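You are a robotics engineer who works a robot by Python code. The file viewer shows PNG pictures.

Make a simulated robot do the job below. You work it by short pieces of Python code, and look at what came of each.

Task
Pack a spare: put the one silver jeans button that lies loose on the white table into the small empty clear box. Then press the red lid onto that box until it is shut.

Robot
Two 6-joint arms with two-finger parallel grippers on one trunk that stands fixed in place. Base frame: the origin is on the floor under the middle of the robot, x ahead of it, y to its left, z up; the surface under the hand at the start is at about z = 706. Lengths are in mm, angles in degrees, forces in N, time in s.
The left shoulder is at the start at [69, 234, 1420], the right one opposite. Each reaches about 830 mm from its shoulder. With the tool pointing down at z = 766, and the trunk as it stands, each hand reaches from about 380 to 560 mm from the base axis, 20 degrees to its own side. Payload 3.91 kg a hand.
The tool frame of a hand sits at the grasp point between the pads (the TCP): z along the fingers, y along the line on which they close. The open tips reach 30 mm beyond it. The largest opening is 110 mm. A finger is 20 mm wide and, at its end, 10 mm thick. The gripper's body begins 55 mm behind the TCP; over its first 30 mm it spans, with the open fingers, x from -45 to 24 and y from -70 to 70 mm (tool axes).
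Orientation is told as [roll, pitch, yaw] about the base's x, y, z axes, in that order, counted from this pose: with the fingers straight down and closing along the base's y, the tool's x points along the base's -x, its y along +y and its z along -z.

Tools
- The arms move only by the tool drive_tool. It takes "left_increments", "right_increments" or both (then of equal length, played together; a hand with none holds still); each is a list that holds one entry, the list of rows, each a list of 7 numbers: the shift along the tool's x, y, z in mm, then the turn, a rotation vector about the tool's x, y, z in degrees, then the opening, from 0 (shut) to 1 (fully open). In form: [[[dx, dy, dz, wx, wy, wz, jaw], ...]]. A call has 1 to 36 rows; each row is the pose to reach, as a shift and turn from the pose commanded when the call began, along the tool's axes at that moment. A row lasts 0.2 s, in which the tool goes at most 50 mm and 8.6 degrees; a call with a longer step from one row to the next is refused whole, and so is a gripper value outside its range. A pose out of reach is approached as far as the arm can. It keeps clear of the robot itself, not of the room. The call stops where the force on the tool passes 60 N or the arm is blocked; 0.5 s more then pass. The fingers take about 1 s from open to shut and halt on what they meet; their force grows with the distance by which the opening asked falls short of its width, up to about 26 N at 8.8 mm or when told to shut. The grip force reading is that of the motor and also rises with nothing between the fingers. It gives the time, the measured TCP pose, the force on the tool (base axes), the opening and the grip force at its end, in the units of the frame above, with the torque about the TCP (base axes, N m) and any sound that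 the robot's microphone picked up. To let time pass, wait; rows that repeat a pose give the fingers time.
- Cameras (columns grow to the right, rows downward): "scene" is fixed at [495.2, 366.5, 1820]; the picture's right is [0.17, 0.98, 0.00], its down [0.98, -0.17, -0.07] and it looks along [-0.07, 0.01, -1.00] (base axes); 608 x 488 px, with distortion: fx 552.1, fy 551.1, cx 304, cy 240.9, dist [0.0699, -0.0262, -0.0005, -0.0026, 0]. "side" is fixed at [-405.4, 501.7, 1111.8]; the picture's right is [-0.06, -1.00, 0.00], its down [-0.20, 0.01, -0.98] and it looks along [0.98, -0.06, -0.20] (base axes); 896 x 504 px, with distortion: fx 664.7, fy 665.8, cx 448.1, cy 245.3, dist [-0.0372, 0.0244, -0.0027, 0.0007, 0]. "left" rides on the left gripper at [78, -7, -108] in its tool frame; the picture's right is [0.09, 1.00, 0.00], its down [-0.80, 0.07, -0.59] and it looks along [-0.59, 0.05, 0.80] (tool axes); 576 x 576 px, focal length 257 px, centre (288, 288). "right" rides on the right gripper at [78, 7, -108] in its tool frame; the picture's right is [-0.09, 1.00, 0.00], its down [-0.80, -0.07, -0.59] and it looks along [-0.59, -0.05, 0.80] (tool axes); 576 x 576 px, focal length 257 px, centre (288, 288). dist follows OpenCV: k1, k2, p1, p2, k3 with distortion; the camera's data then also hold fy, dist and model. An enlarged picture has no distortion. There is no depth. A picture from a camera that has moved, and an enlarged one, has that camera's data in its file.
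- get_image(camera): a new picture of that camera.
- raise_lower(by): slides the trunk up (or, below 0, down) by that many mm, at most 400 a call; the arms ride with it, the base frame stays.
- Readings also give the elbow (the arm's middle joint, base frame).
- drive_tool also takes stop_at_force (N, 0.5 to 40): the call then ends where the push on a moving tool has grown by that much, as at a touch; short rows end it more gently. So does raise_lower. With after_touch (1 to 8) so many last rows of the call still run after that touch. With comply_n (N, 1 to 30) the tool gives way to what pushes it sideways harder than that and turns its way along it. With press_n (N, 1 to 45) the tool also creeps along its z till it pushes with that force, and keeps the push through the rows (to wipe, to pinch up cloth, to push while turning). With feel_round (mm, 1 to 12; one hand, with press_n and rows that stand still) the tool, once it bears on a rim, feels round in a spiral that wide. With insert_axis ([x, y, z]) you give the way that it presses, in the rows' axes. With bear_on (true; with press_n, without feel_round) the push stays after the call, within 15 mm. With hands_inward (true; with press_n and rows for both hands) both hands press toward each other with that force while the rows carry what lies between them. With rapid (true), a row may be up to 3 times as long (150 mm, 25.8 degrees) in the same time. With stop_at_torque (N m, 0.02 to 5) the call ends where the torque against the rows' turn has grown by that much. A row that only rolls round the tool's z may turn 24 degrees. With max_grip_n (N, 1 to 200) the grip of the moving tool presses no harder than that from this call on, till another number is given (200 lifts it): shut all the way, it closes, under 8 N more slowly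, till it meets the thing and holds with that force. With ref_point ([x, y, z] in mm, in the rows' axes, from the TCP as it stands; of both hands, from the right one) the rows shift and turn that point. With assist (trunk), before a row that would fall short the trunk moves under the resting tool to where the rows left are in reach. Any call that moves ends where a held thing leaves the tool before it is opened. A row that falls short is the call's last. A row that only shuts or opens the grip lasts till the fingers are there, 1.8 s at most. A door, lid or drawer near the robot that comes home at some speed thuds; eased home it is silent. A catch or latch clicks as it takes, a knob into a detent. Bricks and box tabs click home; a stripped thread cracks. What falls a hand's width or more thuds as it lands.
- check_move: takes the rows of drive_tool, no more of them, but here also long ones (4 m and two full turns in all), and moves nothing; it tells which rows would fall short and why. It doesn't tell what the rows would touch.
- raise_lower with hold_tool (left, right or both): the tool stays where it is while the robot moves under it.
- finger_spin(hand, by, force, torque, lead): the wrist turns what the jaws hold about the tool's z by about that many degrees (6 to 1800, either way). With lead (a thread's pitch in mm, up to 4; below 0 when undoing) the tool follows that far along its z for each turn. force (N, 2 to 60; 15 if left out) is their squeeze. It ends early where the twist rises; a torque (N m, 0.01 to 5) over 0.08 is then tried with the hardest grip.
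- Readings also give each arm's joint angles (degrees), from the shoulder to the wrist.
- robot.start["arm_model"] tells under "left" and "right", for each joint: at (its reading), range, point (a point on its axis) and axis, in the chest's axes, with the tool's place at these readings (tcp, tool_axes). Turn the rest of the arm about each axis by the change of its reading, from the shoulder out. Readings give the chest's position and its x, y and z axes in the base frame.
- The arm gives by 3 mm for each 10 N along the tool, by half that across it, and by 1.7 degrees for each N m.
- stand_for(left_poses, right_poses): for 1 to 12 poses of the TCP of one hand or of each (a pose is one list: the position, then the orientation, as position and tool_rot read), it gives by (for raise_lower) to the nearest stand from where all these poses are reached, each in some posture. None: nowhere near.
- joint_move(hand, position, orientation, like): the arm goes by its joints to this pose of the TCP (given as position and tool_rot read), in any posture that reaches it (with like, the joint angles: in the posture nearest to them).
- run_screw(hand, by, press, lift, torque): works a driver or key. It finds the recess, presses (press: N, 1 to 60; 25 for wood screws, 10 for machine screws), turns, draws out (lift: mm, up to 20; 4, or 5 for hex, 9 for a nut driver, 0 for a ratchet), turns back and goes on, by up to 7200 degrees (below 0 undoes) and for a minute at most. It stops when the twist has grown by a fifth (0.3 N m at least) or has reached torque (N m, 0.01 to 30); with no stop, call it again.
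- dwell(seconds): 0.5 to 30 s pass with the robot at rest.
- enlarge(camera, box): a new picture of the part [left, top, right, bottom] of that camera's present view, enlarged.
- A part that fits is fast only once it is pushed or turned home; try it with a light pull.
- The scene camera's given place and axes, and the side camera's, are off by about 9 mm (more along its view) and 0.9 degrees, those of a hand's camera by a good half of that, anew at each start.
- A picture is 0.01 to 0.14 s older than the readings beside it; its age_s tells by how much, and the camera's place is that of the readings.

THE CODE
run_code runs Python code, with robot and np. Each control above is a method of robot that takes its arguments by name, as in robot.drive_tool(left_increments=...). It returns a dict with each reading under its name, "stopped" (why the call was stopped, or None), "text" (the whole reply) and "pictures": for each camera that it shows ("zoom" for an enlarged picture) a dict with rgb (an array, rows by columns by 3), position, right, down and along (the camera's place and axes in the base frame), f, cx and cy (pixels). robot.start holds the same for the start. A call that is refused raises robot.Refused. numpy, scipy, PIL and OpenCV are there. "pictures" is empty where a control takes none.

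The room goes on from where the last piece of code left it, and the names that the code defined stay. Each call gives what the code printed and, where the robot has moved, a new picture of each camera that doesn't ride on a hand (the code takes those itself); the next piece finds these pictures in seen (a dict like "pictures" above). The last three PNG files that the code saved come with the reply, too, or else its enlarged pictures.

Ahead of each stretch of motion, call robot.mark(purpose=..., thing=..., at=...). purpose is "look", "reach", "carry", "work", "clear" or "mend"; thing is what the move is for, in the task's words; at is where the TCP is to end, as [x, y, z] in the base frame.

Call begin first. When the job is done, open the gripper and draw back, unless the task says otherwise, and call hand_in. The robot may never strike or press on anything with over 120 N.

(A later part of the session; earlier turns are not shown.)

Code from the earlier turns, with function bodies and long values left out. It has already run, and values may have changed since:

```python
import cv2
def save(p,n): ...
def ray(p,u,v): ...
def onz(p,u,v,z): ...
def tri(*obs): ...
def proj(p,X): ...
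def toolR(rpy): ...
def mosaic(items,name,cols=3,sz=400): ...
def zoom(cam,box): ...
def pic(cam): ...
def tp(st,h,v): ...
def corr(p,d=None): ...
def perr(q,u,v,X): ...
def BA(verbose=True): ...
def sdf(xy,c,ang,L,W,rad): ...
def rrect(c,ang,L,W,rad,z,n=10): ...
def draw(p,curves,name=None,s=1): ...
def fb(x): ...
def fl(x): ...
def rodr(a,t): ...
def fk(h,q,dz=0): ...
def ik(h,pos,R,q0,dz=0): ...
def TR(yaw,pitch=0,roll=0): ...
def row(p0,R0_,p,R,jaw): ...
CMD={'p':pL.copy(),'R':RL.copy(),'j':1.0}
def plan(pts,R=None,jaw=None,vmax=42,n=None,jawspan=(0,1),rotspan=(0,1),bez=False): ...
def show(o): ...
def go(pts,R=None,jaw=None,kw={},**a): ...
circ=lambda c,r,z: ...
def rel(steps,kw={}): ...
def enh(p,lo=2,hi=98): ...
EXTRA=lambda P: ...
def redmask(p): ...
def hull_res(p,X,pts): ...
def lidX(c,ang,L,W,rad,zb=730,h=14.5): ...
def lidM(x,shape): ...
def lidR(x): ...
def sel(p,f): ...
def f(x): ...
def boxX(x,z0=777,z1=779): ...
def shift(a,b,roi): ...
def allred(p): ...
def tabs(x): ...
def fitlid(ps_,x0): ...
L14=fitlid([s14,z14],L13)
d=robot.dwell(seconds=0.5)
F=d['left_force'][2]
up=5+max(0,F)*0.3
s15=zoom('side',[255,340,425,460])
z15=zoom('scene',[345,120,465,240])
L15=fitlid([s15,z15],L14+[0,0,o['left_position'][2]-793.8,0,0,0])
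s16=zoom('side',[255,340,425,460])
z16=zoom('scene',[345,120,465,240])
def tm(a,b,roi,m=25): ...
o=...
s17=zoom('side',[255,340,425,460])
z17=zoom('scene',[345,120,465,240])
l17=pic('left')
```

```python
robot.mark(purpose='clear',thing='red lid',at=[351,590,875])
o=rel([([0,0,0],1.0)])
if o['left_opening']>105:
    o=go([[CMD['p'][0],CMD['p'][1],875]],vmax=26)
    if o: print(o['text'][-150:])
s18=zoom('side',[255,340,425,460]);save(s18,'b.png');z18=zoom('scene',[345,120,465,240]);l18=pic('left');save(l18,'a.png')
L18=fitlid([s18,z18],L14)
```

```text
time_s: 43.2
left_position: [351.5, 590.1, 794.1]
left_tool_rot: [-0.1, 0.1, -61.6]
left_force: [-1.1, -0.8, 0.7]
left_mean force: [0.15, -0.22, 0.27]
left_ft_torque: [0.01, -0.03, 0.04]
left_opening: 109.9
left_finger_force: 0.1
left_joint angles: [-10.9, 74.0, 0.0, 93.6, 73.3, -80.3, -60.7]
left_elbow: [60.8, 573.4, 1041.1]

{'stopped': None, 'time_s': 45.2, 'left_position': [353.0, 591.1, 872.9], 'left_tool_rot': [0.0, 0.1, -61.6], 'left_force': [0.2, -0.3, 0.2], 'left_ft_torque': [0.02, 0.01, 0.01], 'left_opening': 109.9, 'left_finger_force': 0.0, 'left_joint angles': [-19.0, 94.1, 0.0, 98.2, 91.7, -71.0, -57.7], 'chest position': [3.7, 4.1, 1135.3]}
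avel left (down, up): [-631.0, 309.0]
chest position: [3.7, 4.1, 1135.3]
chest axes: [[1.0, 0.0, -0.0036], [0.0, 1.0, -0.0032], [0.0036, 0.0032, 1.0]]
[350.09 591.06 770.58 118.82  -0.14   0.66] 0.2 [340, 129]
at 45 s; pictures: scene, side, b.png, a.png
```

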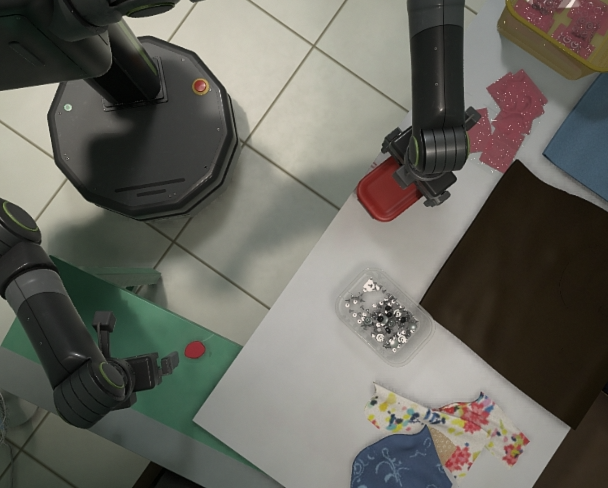

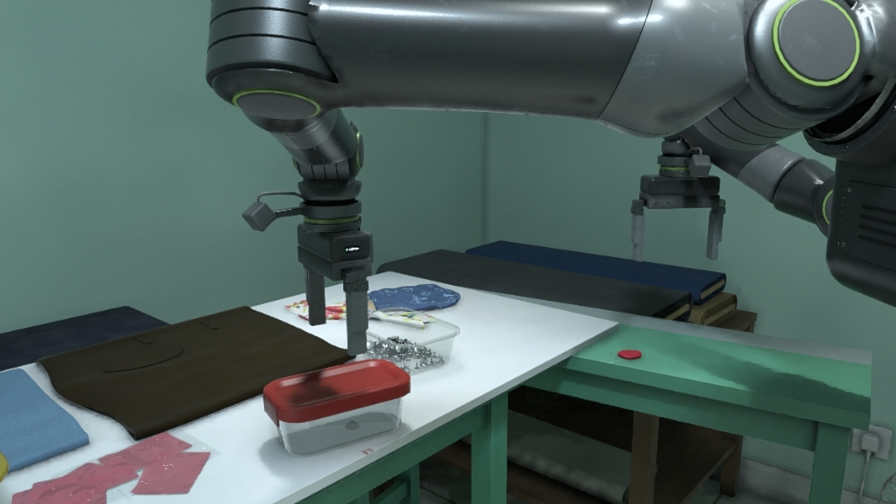

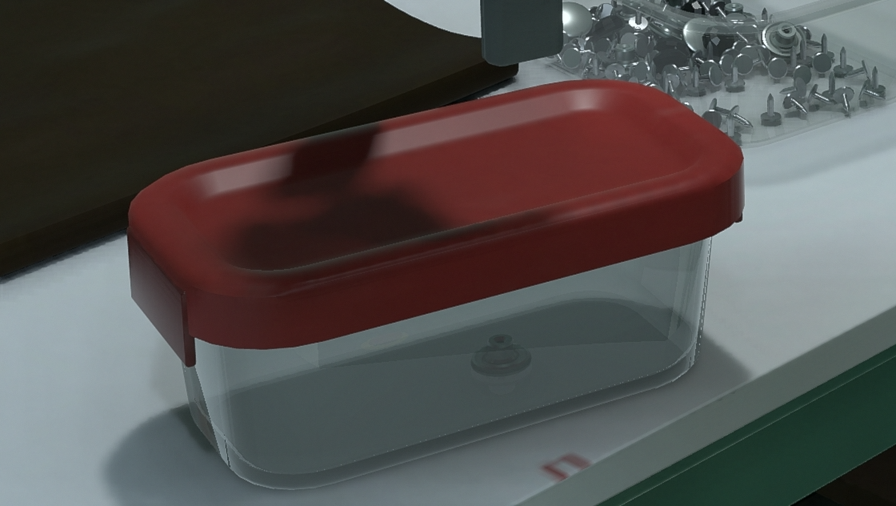

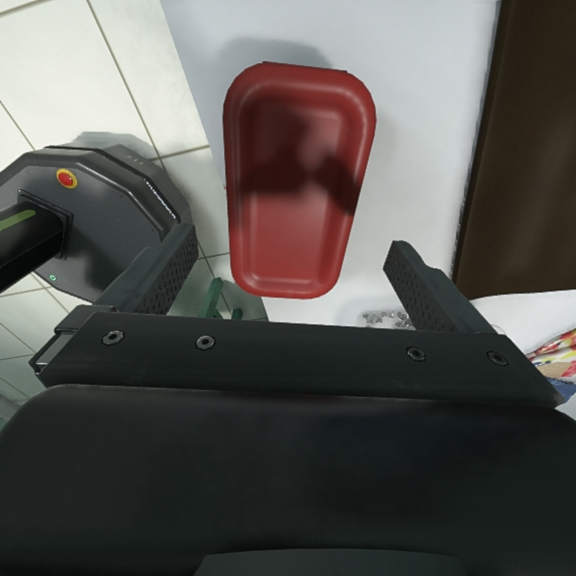

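Request:
hand_in()

```text
Handed in.
```

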